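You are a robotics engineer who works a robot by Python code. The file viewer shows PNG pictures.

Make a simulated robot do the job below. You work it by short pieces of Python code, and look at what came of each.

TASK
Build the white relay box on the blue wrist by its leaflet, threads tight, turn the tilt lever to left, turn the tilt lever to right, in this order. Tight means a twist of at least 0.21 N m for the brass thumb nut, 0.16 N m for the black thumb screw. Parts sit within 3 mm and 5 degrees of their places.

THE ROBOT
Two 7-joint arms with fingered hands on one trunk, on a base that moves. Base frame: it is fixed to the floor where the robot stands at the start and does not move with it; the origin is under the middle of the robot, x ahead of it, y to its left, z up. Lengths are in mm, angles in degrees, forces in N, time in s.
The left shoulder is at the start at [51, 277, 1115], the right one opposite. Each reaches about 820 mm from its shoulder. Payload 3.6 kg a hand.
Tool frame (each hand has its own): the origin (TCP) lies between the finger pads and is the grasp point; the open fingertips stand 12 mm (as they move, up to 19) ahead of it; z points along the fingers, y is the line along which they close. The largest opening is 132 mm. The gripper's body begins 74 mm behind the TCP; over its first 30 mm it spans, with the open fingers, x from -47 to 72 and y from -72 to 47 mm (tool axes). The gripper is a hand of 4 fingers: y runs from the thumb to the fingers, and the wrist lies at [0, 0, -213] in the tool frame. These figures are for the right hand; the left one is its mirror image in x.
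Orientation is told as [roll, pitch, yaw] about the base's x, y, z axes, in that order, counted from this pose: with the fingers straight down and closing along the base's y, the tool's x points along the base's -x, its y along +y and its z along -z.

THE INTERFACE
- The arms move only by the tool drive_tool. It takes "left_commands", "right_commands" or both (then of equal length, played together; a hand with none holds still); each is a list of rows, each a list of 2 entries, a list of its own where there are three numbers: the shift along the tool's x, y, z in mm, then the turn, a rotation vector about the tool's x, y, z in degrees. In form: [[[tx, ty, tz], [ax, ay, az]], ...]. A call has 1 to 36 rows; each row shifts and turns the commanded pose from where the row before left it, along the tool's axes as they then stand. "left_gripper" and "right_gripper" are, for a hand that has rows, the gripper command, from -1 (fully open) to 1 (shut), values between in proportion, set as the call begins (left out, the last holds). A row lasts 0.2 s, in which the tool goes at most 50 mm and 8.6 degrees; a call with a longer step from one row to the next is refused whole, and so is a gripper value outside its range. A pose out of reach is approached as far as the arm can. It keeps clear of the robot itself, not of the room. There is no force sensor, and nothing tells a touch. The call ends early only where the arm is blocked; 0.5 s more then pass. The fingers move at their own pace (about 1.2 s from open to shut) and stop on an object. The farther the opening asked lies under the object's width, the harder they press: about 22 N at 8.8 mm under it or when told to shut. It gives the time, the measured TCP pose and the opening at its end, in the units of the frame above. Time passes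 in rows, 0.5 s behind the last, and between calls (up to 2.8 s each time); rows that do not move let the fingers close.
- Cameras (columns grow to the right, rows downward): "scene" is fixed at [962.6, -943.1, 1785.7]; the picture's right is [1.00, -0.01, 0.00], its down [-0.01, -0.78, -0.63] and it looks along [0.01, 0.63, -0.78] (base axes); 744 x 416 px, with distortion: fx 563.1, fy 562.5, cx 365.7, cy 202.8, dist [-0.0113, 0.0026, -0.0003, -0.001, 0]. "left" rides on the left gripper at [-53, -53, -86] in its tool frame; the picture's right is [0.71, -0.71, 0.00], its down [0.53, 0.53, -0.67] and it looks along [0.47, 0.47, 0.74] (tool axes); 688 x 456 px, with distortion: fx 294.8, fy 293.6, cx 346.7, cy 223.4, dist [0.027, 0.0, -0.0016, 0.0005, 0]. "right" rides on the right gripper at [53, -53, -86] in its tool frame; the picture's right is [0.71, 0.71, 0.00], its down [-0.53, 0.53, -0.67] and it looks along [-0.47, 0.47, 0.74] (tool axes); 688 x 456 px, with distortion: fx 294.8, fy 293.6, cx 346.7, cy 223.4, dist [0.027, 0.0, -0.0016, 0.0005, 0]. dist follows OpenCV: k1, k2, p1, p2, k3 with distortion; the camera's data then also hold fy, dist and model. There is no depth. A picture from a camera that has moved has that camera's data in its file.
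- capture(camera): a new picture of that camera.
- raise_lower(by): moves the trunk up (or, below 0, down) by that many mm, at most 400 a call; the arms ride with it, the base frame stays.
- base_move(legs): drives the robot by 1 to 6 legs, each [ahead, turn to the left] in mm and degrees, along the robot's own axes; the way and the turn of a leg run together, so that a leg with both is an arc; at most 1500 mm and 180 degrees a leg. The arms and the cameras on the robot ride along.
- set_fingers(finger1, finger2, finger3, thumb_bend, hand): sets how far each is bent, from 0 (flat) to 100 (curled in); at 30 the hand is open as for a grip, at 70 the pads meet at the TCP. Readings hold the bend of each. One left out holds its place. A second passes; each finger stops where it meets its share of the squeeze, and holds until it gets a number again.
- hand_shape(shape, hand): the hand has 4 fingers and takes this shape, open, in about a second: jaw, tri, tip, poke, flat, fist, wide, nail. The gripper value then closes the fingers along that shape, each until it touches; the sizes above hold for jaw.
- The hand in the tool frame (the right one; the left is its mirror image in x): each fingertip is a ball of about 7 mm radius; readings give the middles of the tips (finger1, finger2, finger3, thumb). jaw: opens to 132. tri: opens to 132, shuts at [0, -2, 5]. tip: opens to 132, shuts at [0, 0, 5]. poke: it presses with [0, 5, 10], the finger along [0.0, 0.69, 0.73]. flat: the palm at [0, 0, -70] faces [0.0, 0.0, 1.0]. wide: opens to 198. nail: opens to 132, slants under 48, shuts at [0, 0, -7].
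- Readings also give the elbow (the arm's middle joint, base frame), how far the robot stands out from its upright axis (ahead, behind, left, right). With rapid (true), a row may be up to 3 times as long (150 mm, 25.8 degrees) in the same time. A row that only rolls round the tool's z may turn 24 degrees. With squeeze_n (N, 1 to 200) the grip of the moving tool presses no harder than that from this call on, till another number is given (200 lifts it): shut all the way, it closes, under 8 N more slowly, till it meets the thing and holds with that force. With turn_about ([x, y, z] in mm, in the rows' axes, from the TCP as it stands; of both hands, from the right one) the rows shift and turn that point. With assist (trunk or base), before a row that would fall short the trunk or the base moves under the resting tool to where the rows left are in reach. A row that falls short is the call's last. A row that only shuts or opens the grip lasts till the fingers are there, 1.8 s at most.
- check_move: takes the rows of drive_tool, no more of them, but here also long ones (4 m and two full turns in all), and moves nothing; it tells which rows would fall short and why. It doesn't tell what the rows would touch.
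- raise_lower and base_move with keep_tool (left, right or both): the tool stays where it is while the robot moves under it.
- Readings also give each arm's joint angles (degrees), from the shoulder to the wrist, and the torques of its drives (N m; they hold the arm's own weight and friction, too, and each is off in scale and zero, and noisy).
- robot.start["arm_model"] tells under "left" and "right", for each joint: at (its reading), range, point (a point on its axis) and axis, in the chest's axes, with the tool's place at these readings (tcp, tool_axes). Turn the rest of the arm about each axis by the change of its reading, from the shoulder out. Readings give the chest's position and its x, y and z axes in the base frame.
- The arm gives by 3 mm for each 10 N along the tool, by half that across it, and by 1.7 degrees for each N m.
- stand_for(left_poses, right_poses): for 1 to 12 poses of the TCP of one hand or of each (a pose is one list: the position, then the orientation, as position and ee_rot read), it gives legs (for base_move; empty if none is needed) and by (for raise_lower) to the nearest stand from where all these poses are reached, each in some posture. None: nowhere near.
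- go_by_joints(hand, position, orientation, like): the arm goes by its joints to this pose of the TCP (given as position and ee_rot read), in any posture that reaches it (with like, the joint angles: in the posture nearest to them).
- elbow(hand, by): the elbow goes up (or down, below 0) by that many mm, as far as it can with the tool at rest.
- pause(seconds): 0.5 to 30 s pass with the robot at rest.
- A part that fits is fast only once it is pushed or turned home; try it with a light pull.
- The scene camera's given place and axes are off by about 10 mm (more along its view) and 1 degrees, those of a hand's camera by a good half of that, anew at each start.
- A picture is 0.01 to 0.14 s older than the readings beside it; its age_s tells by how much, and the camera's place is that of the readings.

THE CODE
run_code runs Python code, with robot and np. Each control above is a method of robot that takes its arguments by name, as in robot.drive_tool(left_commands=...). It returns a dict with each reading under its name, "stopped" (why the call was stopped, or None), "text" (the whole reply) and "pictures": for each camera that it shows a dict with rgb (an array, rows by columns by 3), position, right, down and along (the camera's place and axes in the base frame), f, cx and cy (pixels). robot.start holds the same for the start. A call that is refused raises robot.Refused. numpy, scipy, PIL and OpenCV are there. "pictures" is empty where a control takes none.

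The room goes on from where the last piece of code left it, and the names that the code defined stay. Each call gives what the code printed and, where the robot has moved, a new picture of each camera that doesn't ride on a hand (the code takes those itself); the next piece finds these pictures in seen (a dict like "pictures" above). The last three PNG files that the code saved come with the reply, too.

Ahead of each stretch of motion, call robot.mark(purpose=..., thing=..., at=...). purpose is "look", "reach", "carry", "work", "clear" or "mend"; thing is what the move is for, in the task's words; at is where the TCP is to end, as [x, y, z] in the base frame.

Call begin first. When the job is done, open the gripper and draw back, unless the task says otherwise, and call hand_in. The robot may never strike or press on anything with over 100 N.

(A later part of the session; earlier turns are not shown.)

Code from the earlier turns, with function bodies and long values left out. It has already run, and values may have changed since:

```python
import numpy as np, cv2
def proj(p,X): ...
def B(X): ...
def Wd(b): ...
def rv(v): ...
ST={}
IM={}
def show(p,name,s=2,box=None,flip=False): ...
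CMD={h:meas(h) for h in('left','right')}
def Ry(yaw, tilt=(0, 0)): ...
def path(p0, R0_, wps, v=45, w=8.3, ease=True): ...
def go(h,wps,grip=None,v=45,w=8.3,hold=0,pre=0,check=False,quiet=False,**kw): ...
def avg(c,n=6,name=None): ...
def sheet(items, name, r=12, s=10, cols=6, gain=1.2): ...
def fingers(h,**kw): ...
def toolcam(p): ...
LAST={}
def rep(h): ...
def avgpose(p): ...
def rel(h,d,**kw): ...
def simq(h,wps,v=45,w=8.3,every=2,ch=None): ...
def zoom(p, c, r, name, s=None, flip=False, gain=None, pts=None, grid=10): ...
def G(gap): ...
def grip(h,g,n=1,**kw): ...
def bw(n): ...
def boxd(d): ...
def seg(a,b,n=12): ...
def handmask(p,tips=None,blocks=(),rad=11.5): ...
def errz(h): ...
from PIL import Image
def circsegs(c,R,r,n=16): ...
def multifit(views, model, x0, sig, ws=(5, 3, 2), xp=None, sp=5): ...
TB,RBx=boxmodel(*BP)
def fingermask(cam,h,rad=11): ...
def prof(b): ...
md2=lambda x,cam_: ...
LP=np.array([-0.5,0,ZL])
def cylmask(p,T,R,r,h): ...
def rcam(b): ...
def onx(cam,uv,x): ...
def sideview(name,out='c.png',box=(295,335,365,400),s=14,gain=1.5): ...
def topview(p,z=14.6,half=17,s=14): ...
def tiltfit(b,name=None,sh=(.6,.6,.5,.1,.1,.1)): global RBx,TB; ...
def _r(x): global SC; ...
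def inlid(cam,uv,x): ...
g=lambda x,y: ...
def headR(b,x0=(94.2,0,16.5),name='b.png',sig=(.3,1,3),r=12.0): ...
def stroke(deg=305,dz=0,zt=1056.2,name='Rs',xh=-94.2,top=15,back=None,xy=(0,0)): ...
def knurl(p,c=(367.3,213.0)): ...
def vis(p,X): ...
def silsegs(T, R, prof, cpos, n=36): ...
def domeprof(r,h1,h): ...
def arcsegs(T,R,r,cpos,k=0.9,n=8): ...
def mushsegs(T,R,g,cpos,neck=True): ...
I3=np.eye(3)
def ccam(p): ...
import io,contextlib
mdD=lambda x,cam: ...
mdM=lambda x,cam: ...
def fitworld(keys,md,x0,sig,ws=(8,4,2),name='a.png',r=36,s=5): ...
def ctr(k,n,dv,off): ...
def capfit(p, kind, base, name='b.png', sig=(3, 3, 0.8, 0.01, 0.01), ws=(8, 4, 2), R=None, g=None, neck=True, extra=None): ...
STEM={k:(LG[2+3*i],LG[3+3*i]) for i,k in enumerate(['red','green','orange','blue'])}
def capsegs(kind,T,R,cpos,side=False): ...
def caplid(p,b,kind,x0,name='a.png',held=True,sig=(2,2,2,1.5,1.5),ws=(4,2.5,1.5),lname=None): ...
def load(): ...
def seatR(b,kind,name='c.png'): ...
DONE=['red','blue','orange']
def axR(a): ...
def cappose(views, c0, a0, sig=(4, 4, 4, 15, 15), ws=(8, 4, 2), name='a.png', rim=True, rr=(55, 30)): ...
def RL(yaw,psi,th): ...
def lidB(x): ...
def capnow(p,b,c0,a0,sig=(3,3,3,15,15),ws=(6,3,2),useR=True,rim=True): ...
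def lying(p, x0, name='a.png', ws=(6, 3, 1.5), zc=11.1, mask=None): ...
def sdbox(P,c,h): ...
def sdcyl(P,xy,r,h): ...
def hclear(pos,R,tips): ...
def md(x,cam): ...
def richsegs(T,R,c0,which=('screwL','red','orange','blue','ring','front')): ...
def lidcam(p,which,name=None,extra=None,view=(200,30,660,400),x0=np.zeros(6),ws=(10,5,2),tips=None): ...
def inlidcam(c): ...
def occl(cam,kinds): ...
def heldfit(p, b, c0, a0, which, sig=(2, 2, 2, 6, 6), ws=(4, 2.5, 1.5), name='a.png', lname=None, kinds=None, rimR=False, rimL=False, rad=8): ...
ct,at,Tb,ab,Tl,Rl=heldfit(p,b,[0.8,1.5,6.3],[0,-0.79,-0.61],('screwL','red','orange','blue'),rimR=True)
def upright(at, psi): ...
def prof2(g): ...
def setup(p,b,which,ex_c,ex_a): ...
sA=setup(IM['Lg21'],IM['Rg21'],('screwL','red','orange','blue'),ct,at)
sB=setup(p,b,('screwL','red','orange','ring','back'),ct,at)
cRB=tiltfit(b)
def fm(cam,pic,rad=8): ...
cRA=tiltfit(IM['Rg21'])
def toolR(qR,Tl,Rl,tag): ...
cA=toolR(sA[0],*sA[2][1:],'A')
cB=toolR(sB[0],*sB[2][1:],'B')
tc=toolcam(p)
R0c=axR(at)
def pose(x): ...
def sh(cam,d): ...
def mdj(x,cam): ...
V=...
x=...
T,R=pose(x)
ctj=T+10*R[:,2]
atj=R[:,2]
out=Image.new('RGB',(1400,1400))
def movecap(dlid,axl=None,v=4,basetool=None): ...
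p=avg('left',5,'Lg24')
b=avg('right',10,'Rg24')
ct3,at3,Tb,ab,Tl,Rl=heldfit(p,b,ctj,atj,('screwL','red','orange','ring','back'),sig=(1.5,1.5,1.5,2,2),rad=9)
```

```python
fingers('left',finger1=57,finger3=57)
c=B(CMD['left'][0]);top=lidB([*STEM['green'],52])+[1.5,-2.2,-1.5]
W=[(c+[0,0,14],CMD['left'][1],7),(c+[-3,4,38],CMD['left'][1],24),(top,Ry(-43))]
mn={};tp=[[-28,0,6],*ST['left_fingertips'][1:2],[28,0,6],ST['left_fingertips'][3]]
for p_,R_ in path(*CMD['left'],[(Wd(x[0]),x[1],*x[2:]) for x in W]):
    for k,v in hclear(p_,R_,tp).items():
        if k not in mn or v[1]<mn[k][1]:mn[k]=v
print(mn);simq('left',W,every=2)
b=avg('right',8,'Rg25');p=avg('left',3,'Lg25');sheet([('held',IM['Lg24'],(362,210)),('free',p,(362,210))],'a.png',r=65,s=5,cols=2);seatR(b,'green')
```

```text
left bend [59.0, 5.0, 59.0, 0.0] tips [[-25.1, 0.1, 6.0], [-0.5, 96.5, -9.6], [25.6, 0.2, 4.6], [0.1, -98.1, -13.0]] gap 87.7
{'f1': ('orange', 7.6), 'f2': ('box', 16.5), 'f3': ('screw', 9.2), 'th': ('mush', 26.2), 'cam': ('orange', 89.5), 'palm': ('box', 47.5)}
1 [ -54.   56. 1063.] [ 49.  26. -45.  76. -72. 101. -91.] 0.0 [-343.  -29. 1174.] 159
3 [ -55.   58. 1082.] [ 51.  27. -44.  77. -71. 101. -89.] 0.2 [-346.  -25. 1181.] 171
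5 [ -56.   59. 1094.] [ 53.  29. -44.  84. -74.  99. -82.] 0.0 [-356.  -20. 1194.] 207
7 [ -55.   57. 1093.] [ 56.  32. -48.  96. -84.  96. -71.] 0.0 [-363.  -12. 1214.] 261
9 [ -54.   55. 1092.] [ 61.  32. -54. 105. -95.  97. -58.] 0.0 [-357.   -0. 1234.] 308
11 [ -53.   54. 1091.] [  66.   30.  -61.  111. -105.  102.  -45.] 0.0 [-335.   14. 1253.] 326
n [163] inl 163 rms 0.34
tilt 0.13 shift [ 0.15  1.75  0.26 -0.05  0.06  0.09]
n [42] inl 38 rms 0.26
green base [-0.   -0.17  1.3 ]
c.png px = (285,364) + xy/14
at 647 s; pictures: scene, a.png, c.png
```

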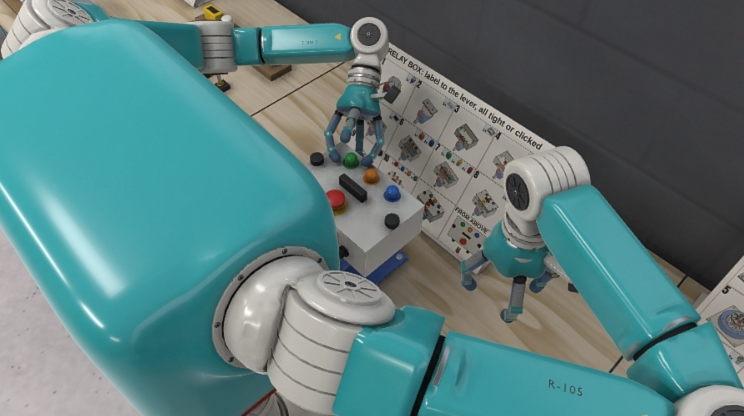

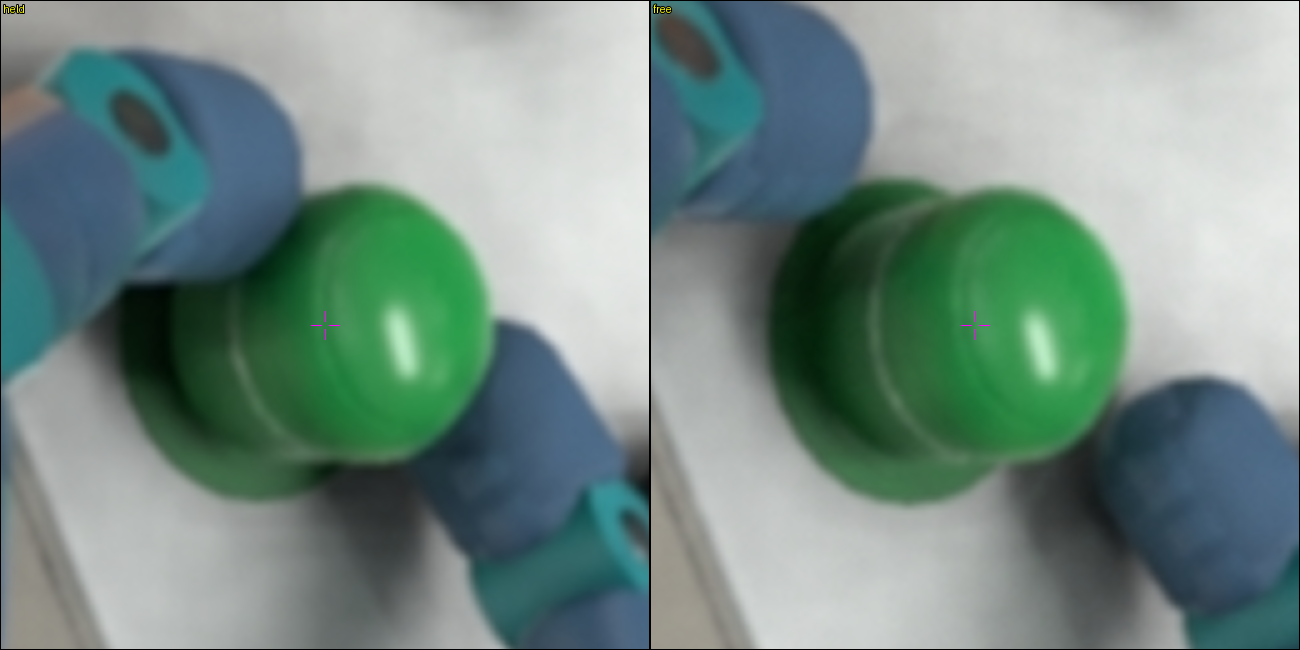

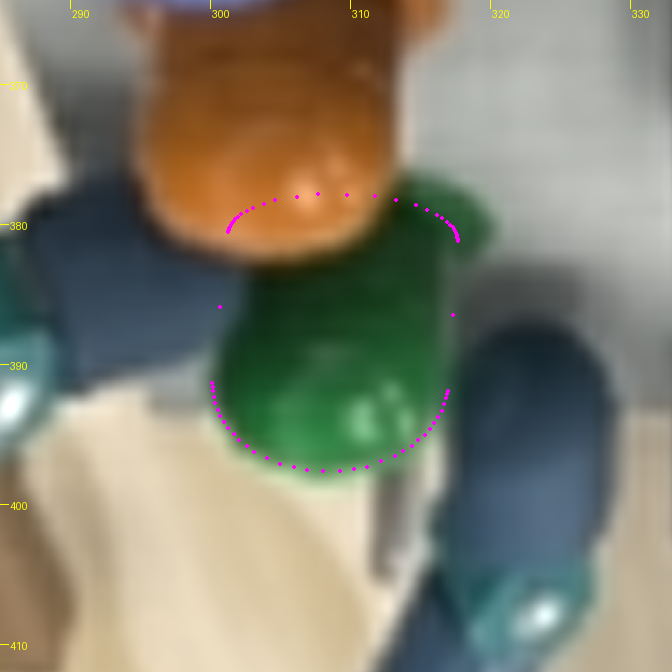

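```python
robot.mark(purpose='work',thing='green cap',at=[float(v) for v in bw(LP+[*STEM['green'],33]).round(0)])
r=go('left',W)
r=go('left',[(top+[0,0,-8],None,4)],grip=1.0,pre=7,squeeze_n=25);print(ST['left_bend'],ST['left_fingertips'],ST['left_joint torques'])
p=avg('left',5,'Lg26');b=avg('right',10,'Rg26');cR=tiltfit(b)
q,Tl,Rl=lidcam(p,('screwL','ring','back','red'),'b.png',view=(100,20,600,380))
show(b['rgb']*1.4,'c.png',14,(275,365,345,440),flip=True)
```

```text
left joints allow a turn about the tool's z of: [130.0, -220.0]
left B [ -51.97   54.46 1091.42] yaw -43.0 err [0.61 0.92 0.18] rot [-0.21 -0.18  0.03] read [0.2 0.9 0.1] gap 88.5 q [  68.   31.  -63.  111. -104.   99.  -45.]
left joints allow a turn about the tool's z of: [130.0, -220.0]
left B [ -52.36   53.78 1082.8 ] yaw -43.0 err [ 0.21  0.24 -0.44] rot [-0.2  -0.16 -0.03] read [ 1.   0.8 -0.1] gap 0.0 q [  68.   31.  -64.  110. -105.   98.  -45.]
[71.0, 70.0, 71.0, 70.0] [[-3.2, -0.5, 5.8], [0.3, 7.6, 6.1], [3.6, 0.1, 5.7], [0.0, -7.2, 5.7]] [11.15, 2.92, 7.91, 1.53, 0.14, 0.13, -0.14]
n [173] inl 172 rms 0.34
tilt 0.15 shift [ 0.1   1.66  0.22 -0.06  0.06  0.1 ]
Traceback (most recent call last):
  File "code365", line 5, in <module>
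    q,Tl,Rl=lidcam(p,('screwL','ring','back','red'),'b.png',view=(100,20,600,380))
            ~~~~~~^^^^^^^^^^^^^^^^^^^^^^^^^^^^^^^^^^^^^^^^^^^^^^^^^^^^^^^^^^^^^^^^
  File "code354", line 18, in lidcam
    x=multifit([(p,lambda x:tc,mk)],md,x0,(3,3,2,.3,.3,.3),ws,sp=3);Tl,Rl=pose(x);print('lid shift',x.round(2),'hand in lid',(-Rl.T@Tl).round(2))
  File "code244", line 23, in multifit
    cam=cf(x);E=[e for e in edgepts(p,cam,model(x,cam),w,sp=sp) if mk is None or not mk[int(e[2][1]+.5),int(e[2][0]+.5)]]
                                                                                     ~~^^^^^^^^^^^^^^^^^^^^^^^^^^^^^^^^^
IndexError: index 688 is out of bounds for axis 1 with size 688
at 656 s; pictures: scene
```

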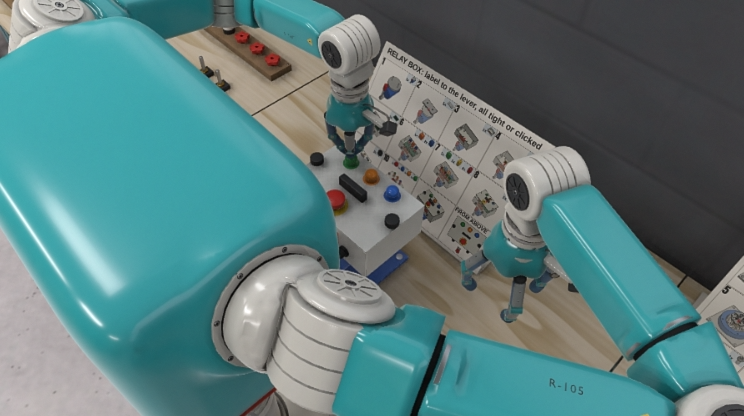

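```python
show(p['rgb']*1.3,'a.png',3,(180,40,560,340))
show(b['rgb']*1.4,'c.png',14,(275,365,345,440),flip=True)
q,Tl,Rl=lidcam(p,('screwL','ring'),'b.png',view=(100,20,600,380))
pos,Rt=avgpose(p);print(RBx.T@(pos-bw(LP)))
```

```text
n [32] inl 32 rms 0.16
lid shift [ 1.04 -0.47 -0.42  0.03 -0.06  0.02] hand in lid [-51.29  42.5   42.51]
[-50.31  41.99  42.07]
at 656 s; pictures: a.png, c.png, b.png
```

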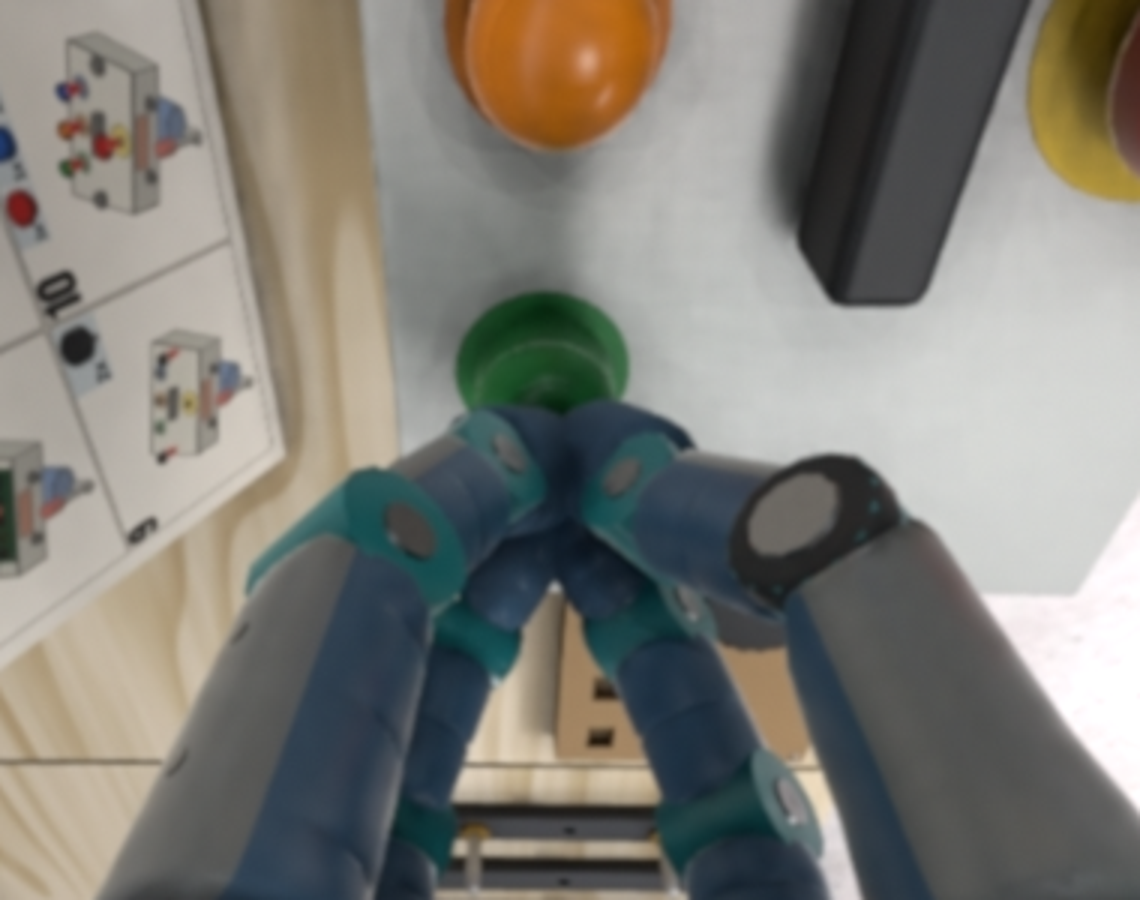

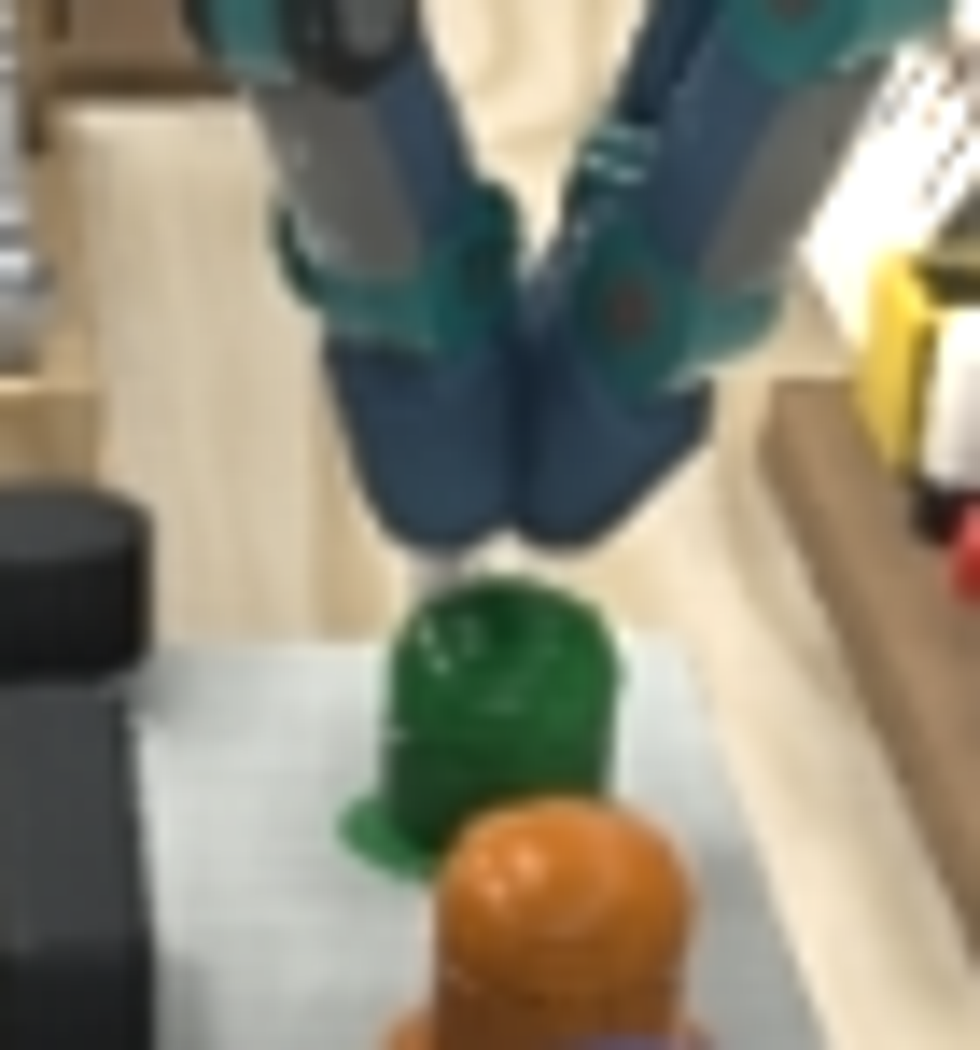

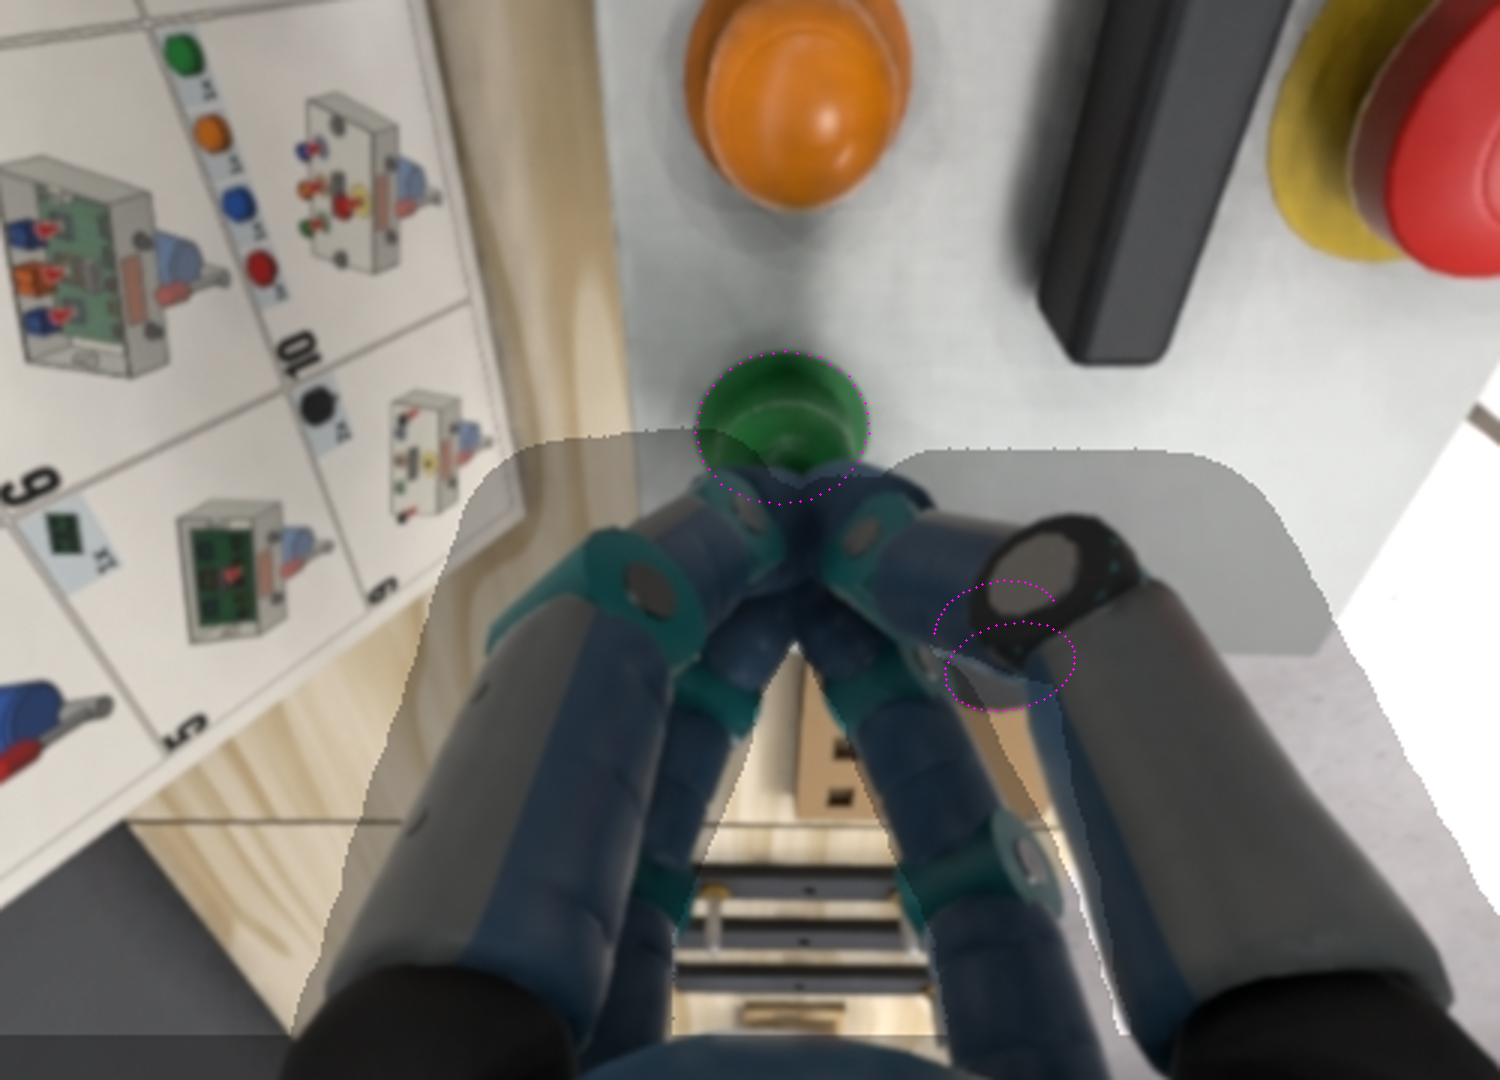

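```python
t0=np.array(ST['left_joint torques']);c=B(CMD['left'][0]);e0=errz('left');print(e0)
r=go('left',[(c+boxd([-0.6,1.2,-5]),None,5),(c+boxd([-0.6,1.2,-14.5]),None,2.4)]);load();print(ST['left_fingertips'])
p=avg('left',2,'Lg27');b=avg('right',4,'Rg27')
sheet([('before',IM['Rg26'],(309,392)),('press',b,(309,392))],'b.png',r=24,s=14,cols=2);show(p['rgb']*1.3,'a.png',6,(300,120,430,240))
```

```text
-0.2913770198867951
left joints allow a turn about the tool's z of: [130.0, -220.0]
left B [ -53.25   56.01 1075.26] yaw -43.0 err [0.   1.29 6.51] rot [ 0.23 -0.47  0.01] read [-0.6  1.7  7.5] gap 0.0 q [  67.   31.  -65.  110. -106.   97.  -46.]
err z 7.0 force [  2.1   0.  -18.4] gap 0.0
[[-3.2, -0.5, 5.8], [0.3, 7.6, 6.1], [3.6, 0.1, 5.7], [0.0, -7.2, 5.7]]
at 658 s; pictures: scene, b.png, a.png
```

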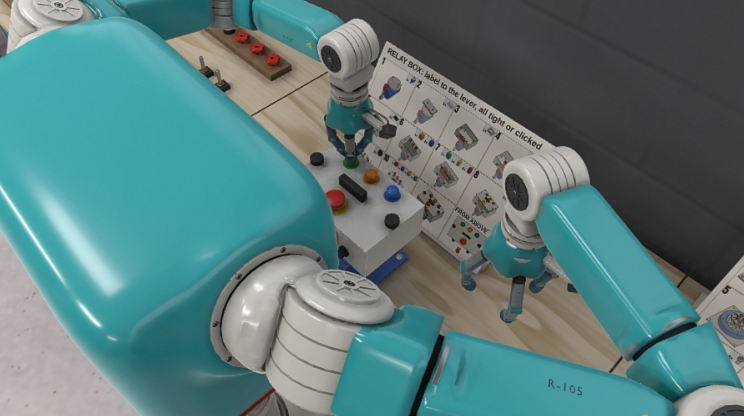

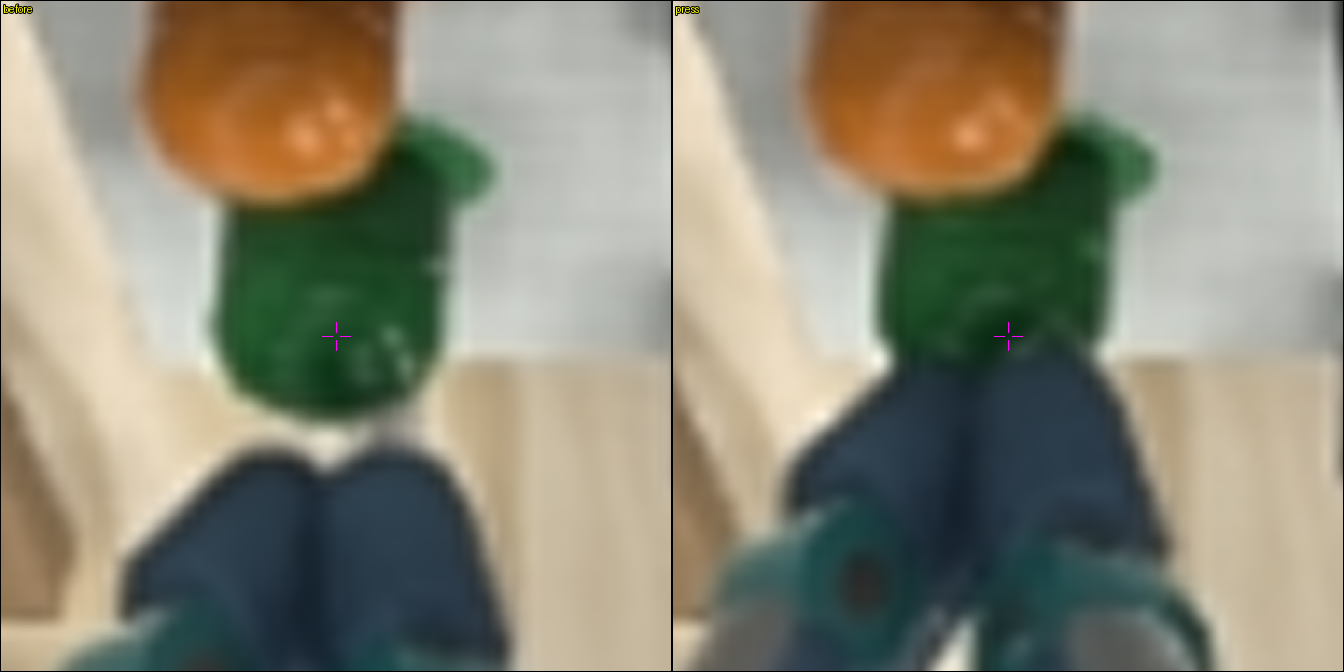

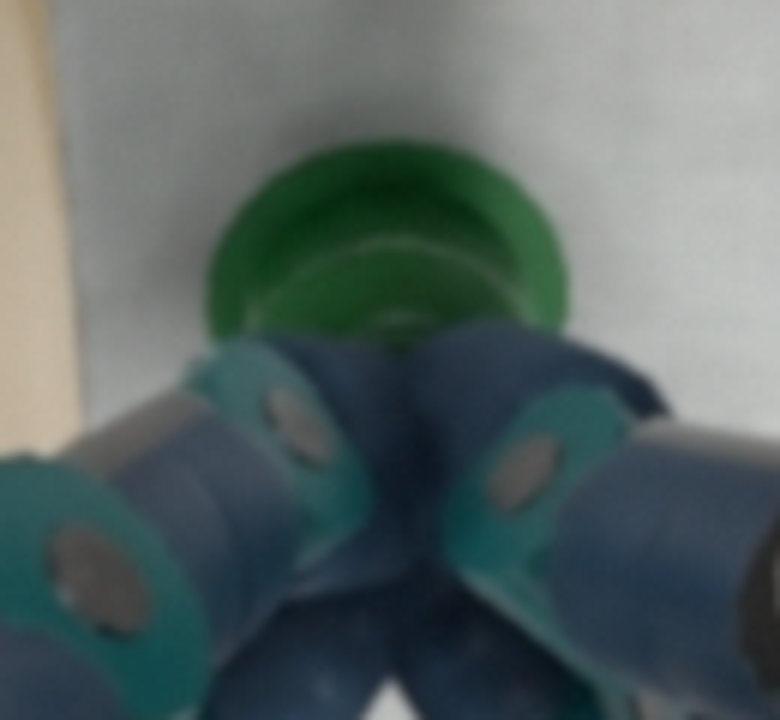

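```python
c=B(CMD['left'][0])
r=go('left',[(c+[0,0,11],None,6)],quiet=True)
b=avg('right',2,'Rg28')
r=go('left',[(lidB([*STEM['green'],17.8])+[c[0]-lidB([*STEM['green'],0])[0],c[1]-lidB([*STEM['green'],0])[1],0.2],None,8)],grip=G(36),pre=2,squeeze_n=7);print(ST['left_fingertips'],errz('left'))
p=avg('left',4,'Lg29');b=avg('right',8,'Rg29');t0=np.array(ST['left_joint torques'])
q,Tl,Rl=lidcam(p,('screwL','ring'),None)
GD=[11.4,12.0,20.2];seatR(b,'green');show(p['rgb']*1.3,'a.png',5,(290,130,450,270))
```

```text
left joints allow a turn about the tool's z of: [130.0, -220.0]
left joints allow a turn about the tool's z of: [130.0, -220.0]
left B [ -51.25   54.93 1059.59] yaw -43.0 err [1.95 0.21 0.85] rot [-0.2  -0.13  0.01] read [1.9 0.  1.2] gap 36.1 q [  66.   30.  -66.  109. -107.   96.  -46.]
[[-25.0, 0.2, 6.2], [-0.7, 24.8, 4.4], [24.7, -0.2, 5.6], [0.8, -24.6, 5.0]] 1.0042384357736864
n [64] inl 60 rms 0.41
lid shift [ 2.19 -0.57  0.08  0.05 -0.05 -0.52] hand in lid [-51.67  43.21  18.78]
n [156] inl 156 rms 0.36
tilt 0.10 shift [ 0.03  1.78  0.33 -0.02  0.07  0.08]
n [44] inl 42 rms 0.35
green base [-0.   -0.03  0.21]
c.png px = (285,363) + xy/14
at 660 s; pictures: scene, c.png, a.png
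```

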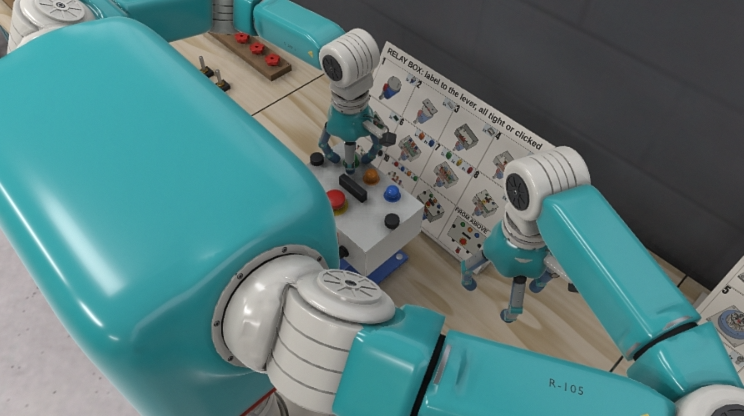

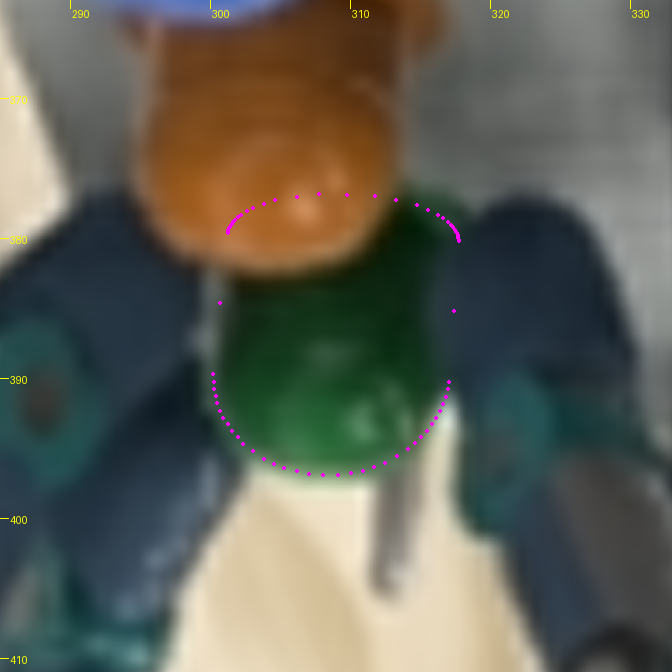

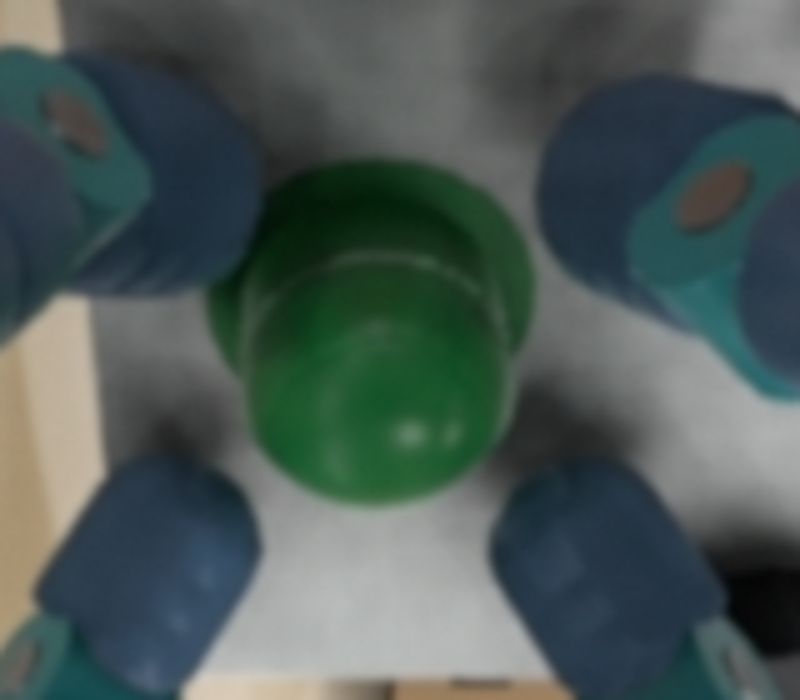

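```python
r=go('left',[(B(CMD['left'][0])+boxd([-0.3,0.6,-1.2]),None)],grip=G(17),hold=4,squeeze_n=7);print(ST['left_fingertips']);load()
z1=avgpose(LAST['left'])[0][2];pa=avg('left',3,'Lg30');ba=avg('right',4,'Rg30')
r=rel('left',[0,0,2.4],v=2.4);load();print(ST['left_fingertips'],'rise',avgpose(LAST['left'])[0][2]-z1)
pb=avg('left',3,'Lg31');bb=avg('right',4,'Rg31')
sheet([('grip',ba,(309,390)),('pull',bb,(309,390))],'b.png',r=22,s=14,cols=2);sheet([('grip',pa,(367,198)),('pull',pb,(367,198))],'a.png',r=45,s=7,cols=2)
```

```text
left joints allow a turn about the tool's z of: [130.0, -220.0]
left B [ -52.46   55.92 1057.64] yaw -43.0 err [1.07 0.61 0.1 ] rot [-0.25 -0.17  0.  ] read [1.5 0.7 0.3] gap 23.9 q [  65.   30.  -66.  109. -108.   96.  -46.]
[[-16.3, -0.6, 4.4], [-0.9, 16.4, 4.8], [16.1, 0.1, 4.4], [0.0, -17.0, 3.4]]
err z 0.2 force [-2.4 -0.7  5.2] gap 23.9
left joints allow a turn about the tool's z of: [130.0, -220.0]
left B [ -52.54   55.27 1061.41] yaw -43.0 err [ 0.99 -0.04  1.47] rot [-0.15 -0.11 -0.01] read [ 1.  -1.   1.7] gap 23.5 q [  66.   31.  -66.  109. -107.   96.  -46.]
err z 1.6 force [-0.6 -0.8  0.1] gap 23.5
[[-16.3, -0.6, 4.4], [-0.9, 16.4, 4.8], [16.1, 0.1, 4.4], [0.0, -17.0, 3.4]] rise 3.7686357886159385
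at 663 s; pictures: scene, b.png, a.png
```

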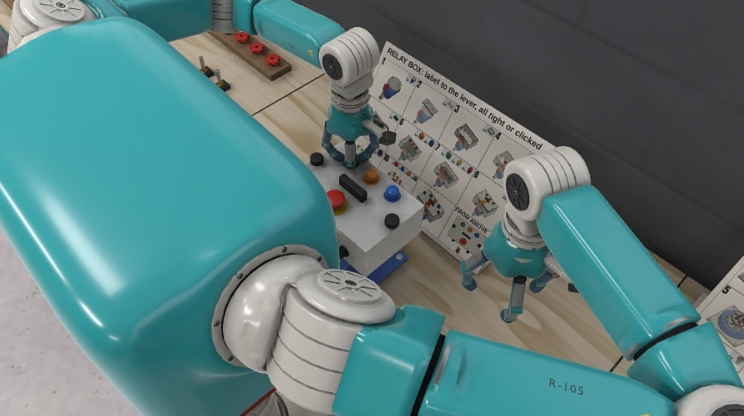

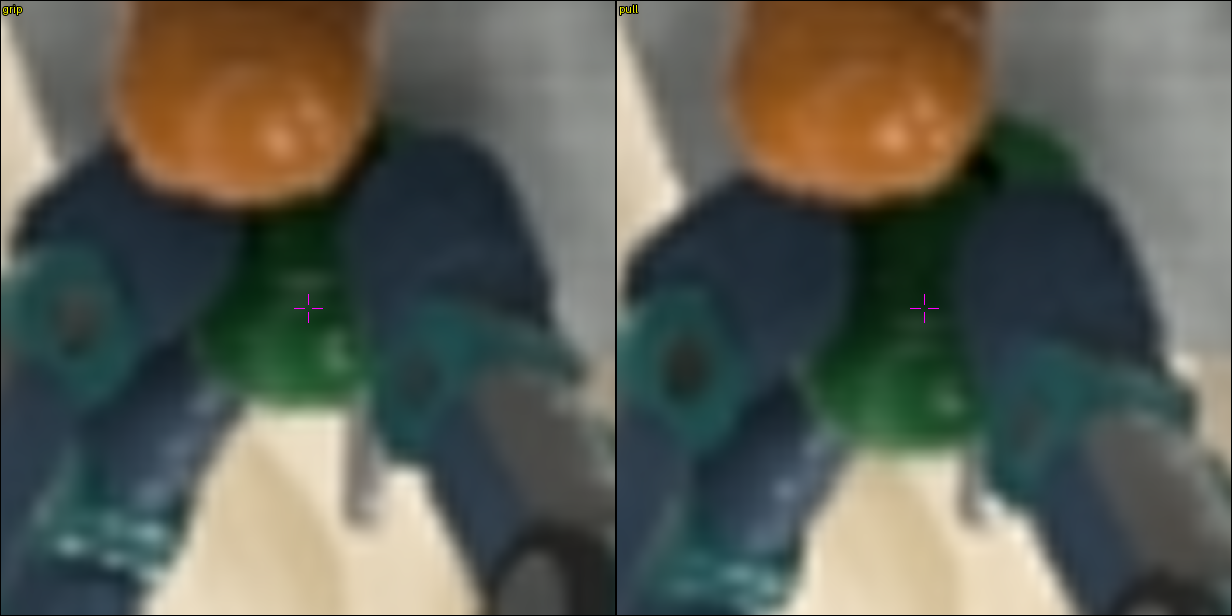

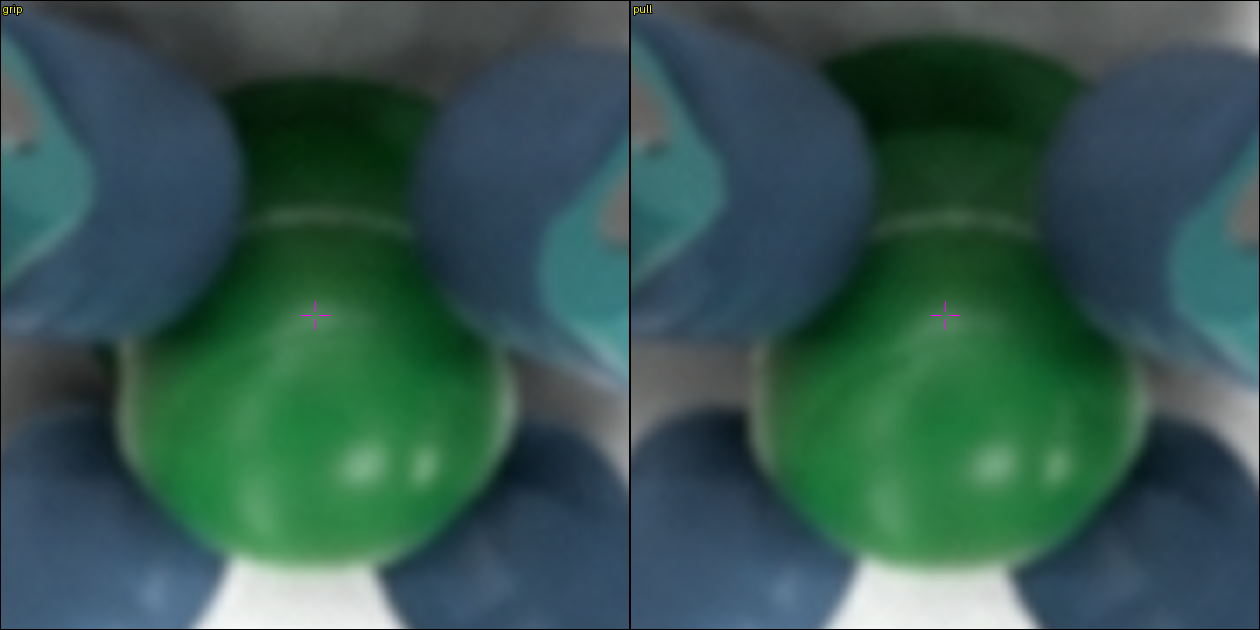

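```python
robot.mark(purpose='mend',thing='green cap',at=[float(v) for v in bw(LP+[*STEM['green'],16.5]).round(0)])
c=B(CMD['left'][0])
r=go('left',[(c+[0,0,6],None,3),(c+boxd([0,0.3,0]),None,2)]);t0=np.array(ST['left_joint torques']);e1=errz('left');print(e1)
p=avg('left',3,'Lg32');q,Tl,Rl=lidcam(p,('screwL','ring'),None)
r=rel('left',[0,0,-8.6],v=1.8);load();print(ST['left_fingertips'])
p8=avg('left',2,'Lg33');b8=avg('right',3,'Rg33')
sheet([('seated',ba,(309,390)),('press',b8,(309,390))],'b.png',r=22,s=14,cols=2);sheet([('seated',pa,(367,198)),('press',p8,(367,198))],'a.png',r=45,s=7,cols=2)
```

```text
left joints allow a turn about the tool's z of: [130.0, -220.0]
left B [ -52.37   56.12 1061.45] yaw -43.0 err [1.17 0.51 1.51] rot [-0.25 -0.16 -0.01] read [0.9 1.4 1.7] gap 23.6 q [  66.   31.  -66.  109. -107.   96.  -46.]
1.5864451495706362
n [44] inl 35 rms 0.27
lid shift [ 1.6  -0.72  0.43 -0.11  0.03 -0.39] hand in lid [-51.93  44.65  20.39]
left joints allow a turn about the tool's z of: [130.0, -220.0]
left B [ -51.09   55.64 1055.5 ] yaw -43.0 err [2.45 0.03 4.16] rot [-0.03 -0.34  0.03] read [1.5 0.7 4.5] gap 23.9 q [  65.   30.  -67.  109. -108.   95.  -46.]
err z 4.3 force [ 0.3  0.9 -9.6] gap 23.9
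[[-16.3, -0.6, 4.4], [-0.5, 14.8, 4.5], [16.1, 0.1, 4.4], [0.3, -16.4, 3.9]]
at 666 s; pictures: scene, b.png, a.png
```

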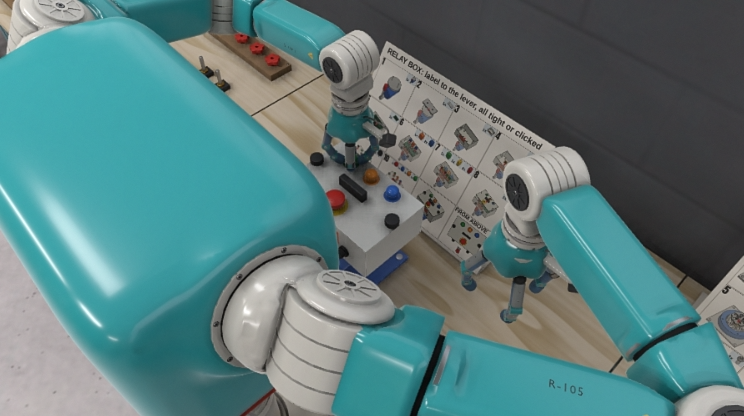

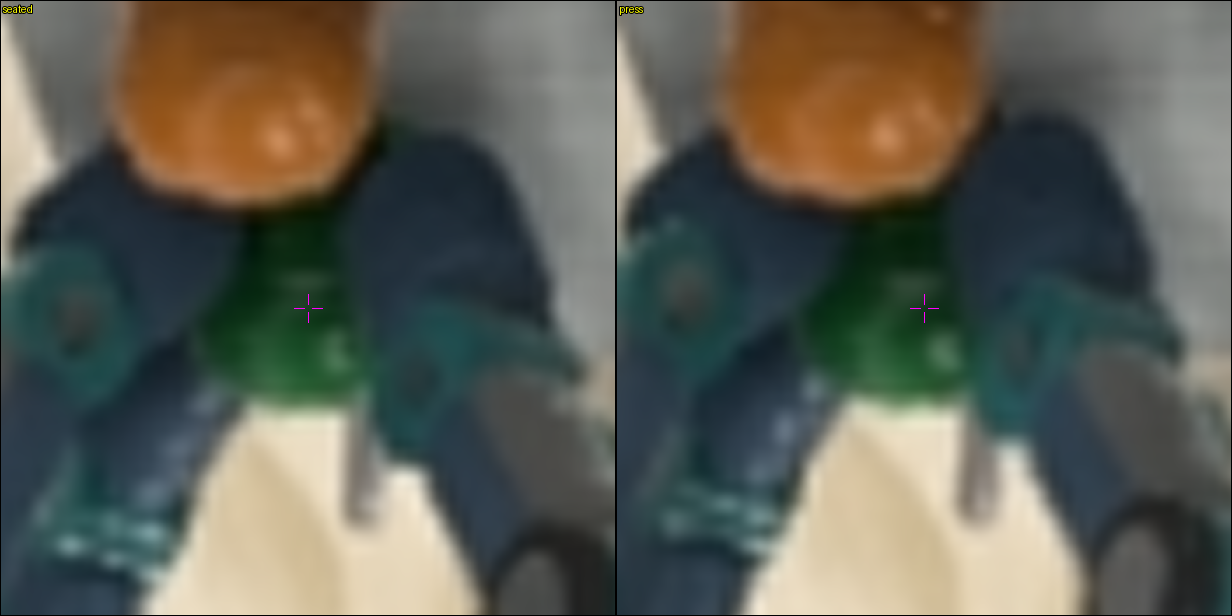

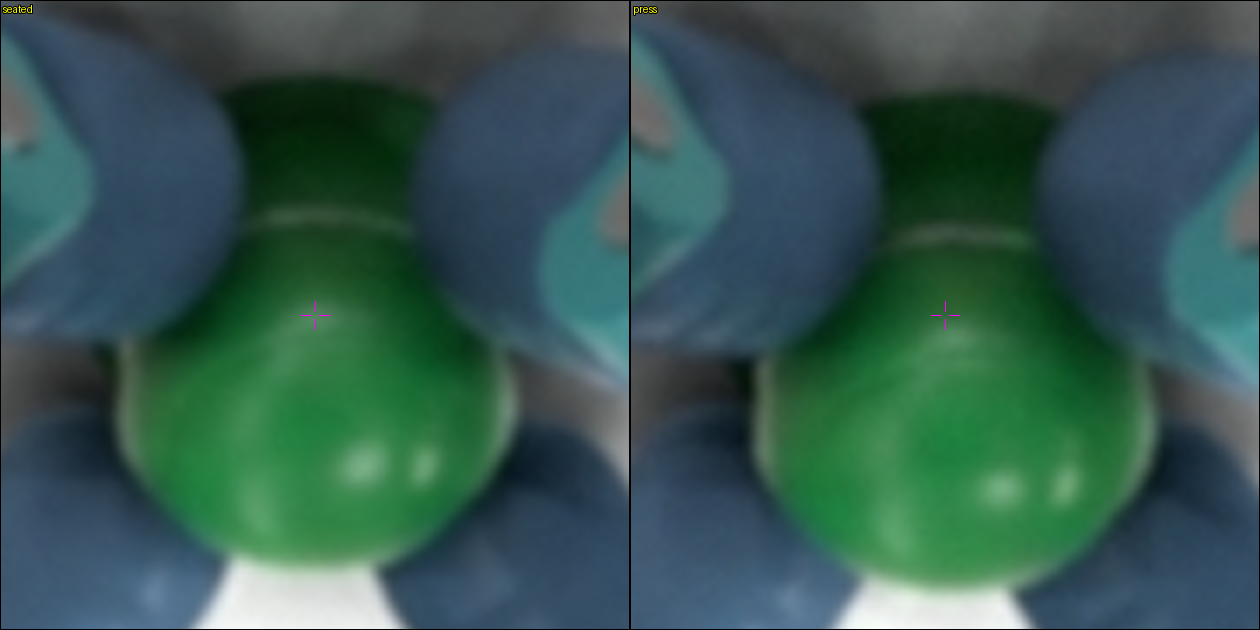

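```python
r=rel('left',[0,0,5.2],v=2.6);load();print(ST['left_fingertips'])
p9=avg('left',2,'Lg34');b9=avg('right',3,'Rg34')
sheet([('press',b8,(309,390)),('pull',b9,(309,390))],'b.png',r=22,s=14,cols=2);sheet([('press',p8,(367,198)),('pull',p9,(367,198))],'a.png',r=45,s=7,cols=2)
```

```text
left joints allow a turn about the tool's z of: [130.0, -220.0]
left B [ -52.77   56.16 1056.53] yaw -43.0 err [ 0.77  0.55 -0.  ] rot [-0.15 -0.2   0.04] read [ 0.7  0.6 -0.2] gap 23.4 q [  66.   30.  -67.  109. -108.   96.  -46.]
err z -0.1 force [-1.   0.2 -0.7] gap 23.4
[[-16.3, -0.6, 4.4], [-0.1, 15.6, 5.0], [16.1, 0.1, 4.4], [0.3, -17.0, 4.0]]
at 667 s; pictures: scene, b.png, a.png
```

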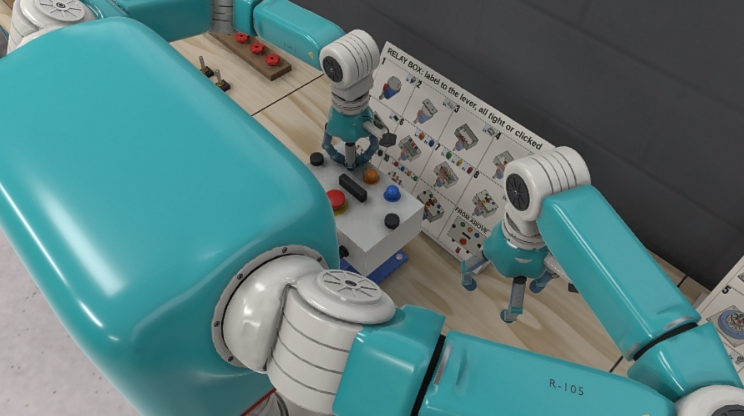

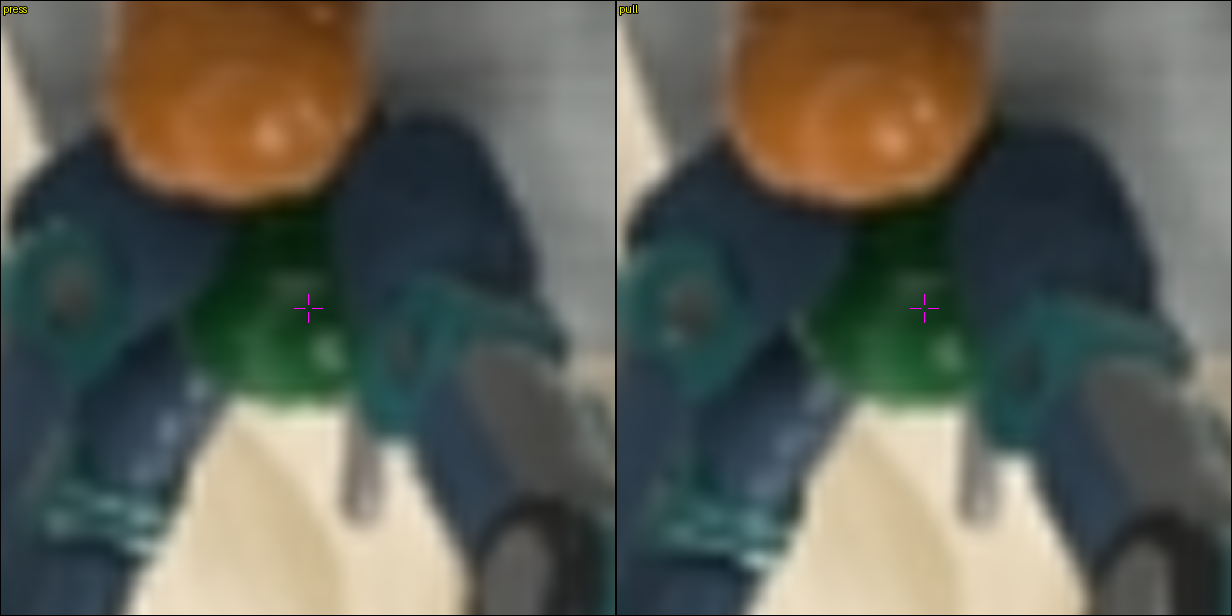

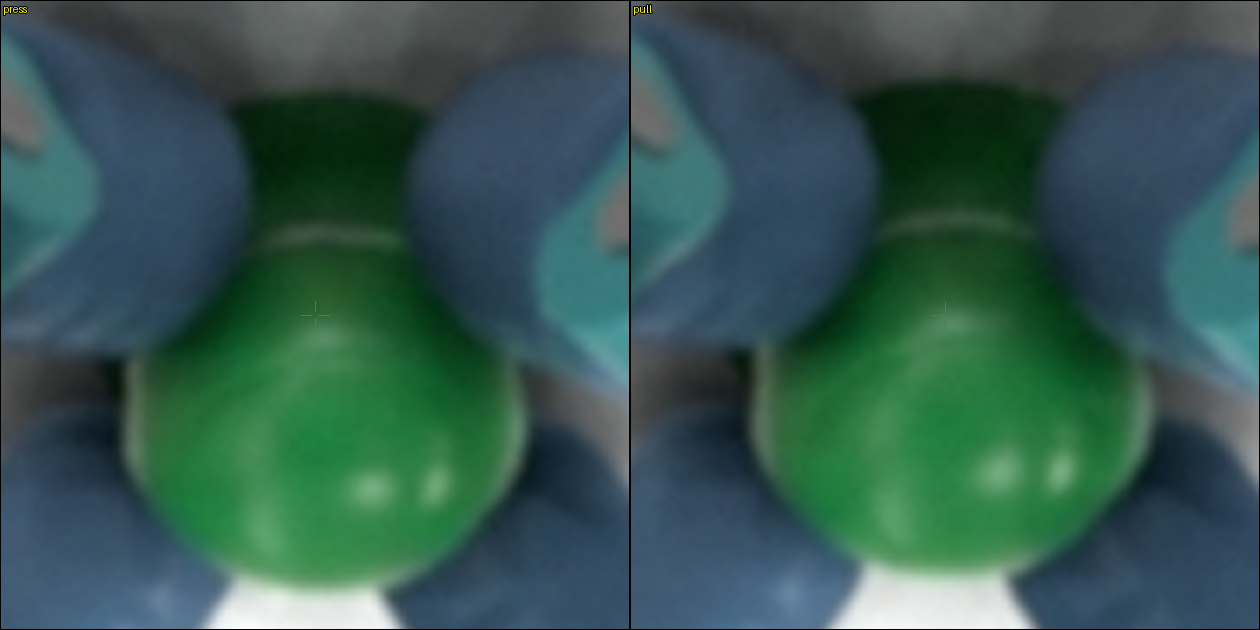

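```python
robot.mark(purpose='clear',thing='green cap',at=[float(v) for v in Wd([-56,52,1095]).round(0)])
z0=avgpose(LAST['left'])[0][2]
grip('left',G(37),squeeze_n=12);rep('left');load();print('rise',avgpose(LAST['left'])[0][2]-z0)
p=avg('left',4,'Lg35');b=avg('right',10,'Rg35');seatR(b,'green')
sheet([('seated before',IM['Lg29'],(367,198)),('now',p,(367,198))],'a.png',r=45,s=7,cols=2)
```

```text
left t 668.7 gap 36.4 [59.0, 59.0, 59.0, 59.0] [[-25.2, -0.1, 5.1], [0.4, 25.3, 5.1], [25.0, 0.1, 4.5], [-0.1, -25.1, 5.5]]
left B [ -52.64   56.63 1056.86] yaw -43.0 err [0.9  1.02 0.32] rot [-0.21 -0.26 -0.01] read [0.8 1.1 0.1] gap 36.4 q [  66.   30.  -67.  109. -108.   96.  -46.]
err z 0.2 force [ 0.6 -0.6  0.7] gap 36.4
rise 0.3205476840914798
n [147] inl 147 rms 0.37
tilt -0.01 shift [ 0.14  1.76  0.15 -0.06  0.04  0.08]
n [37] inl 37 rms 0.26
green base [-0.   -0.33  0.31]
c.png px = (285,363) + xy/14
at 669 s; pictures: scene, c.png, a.png
```

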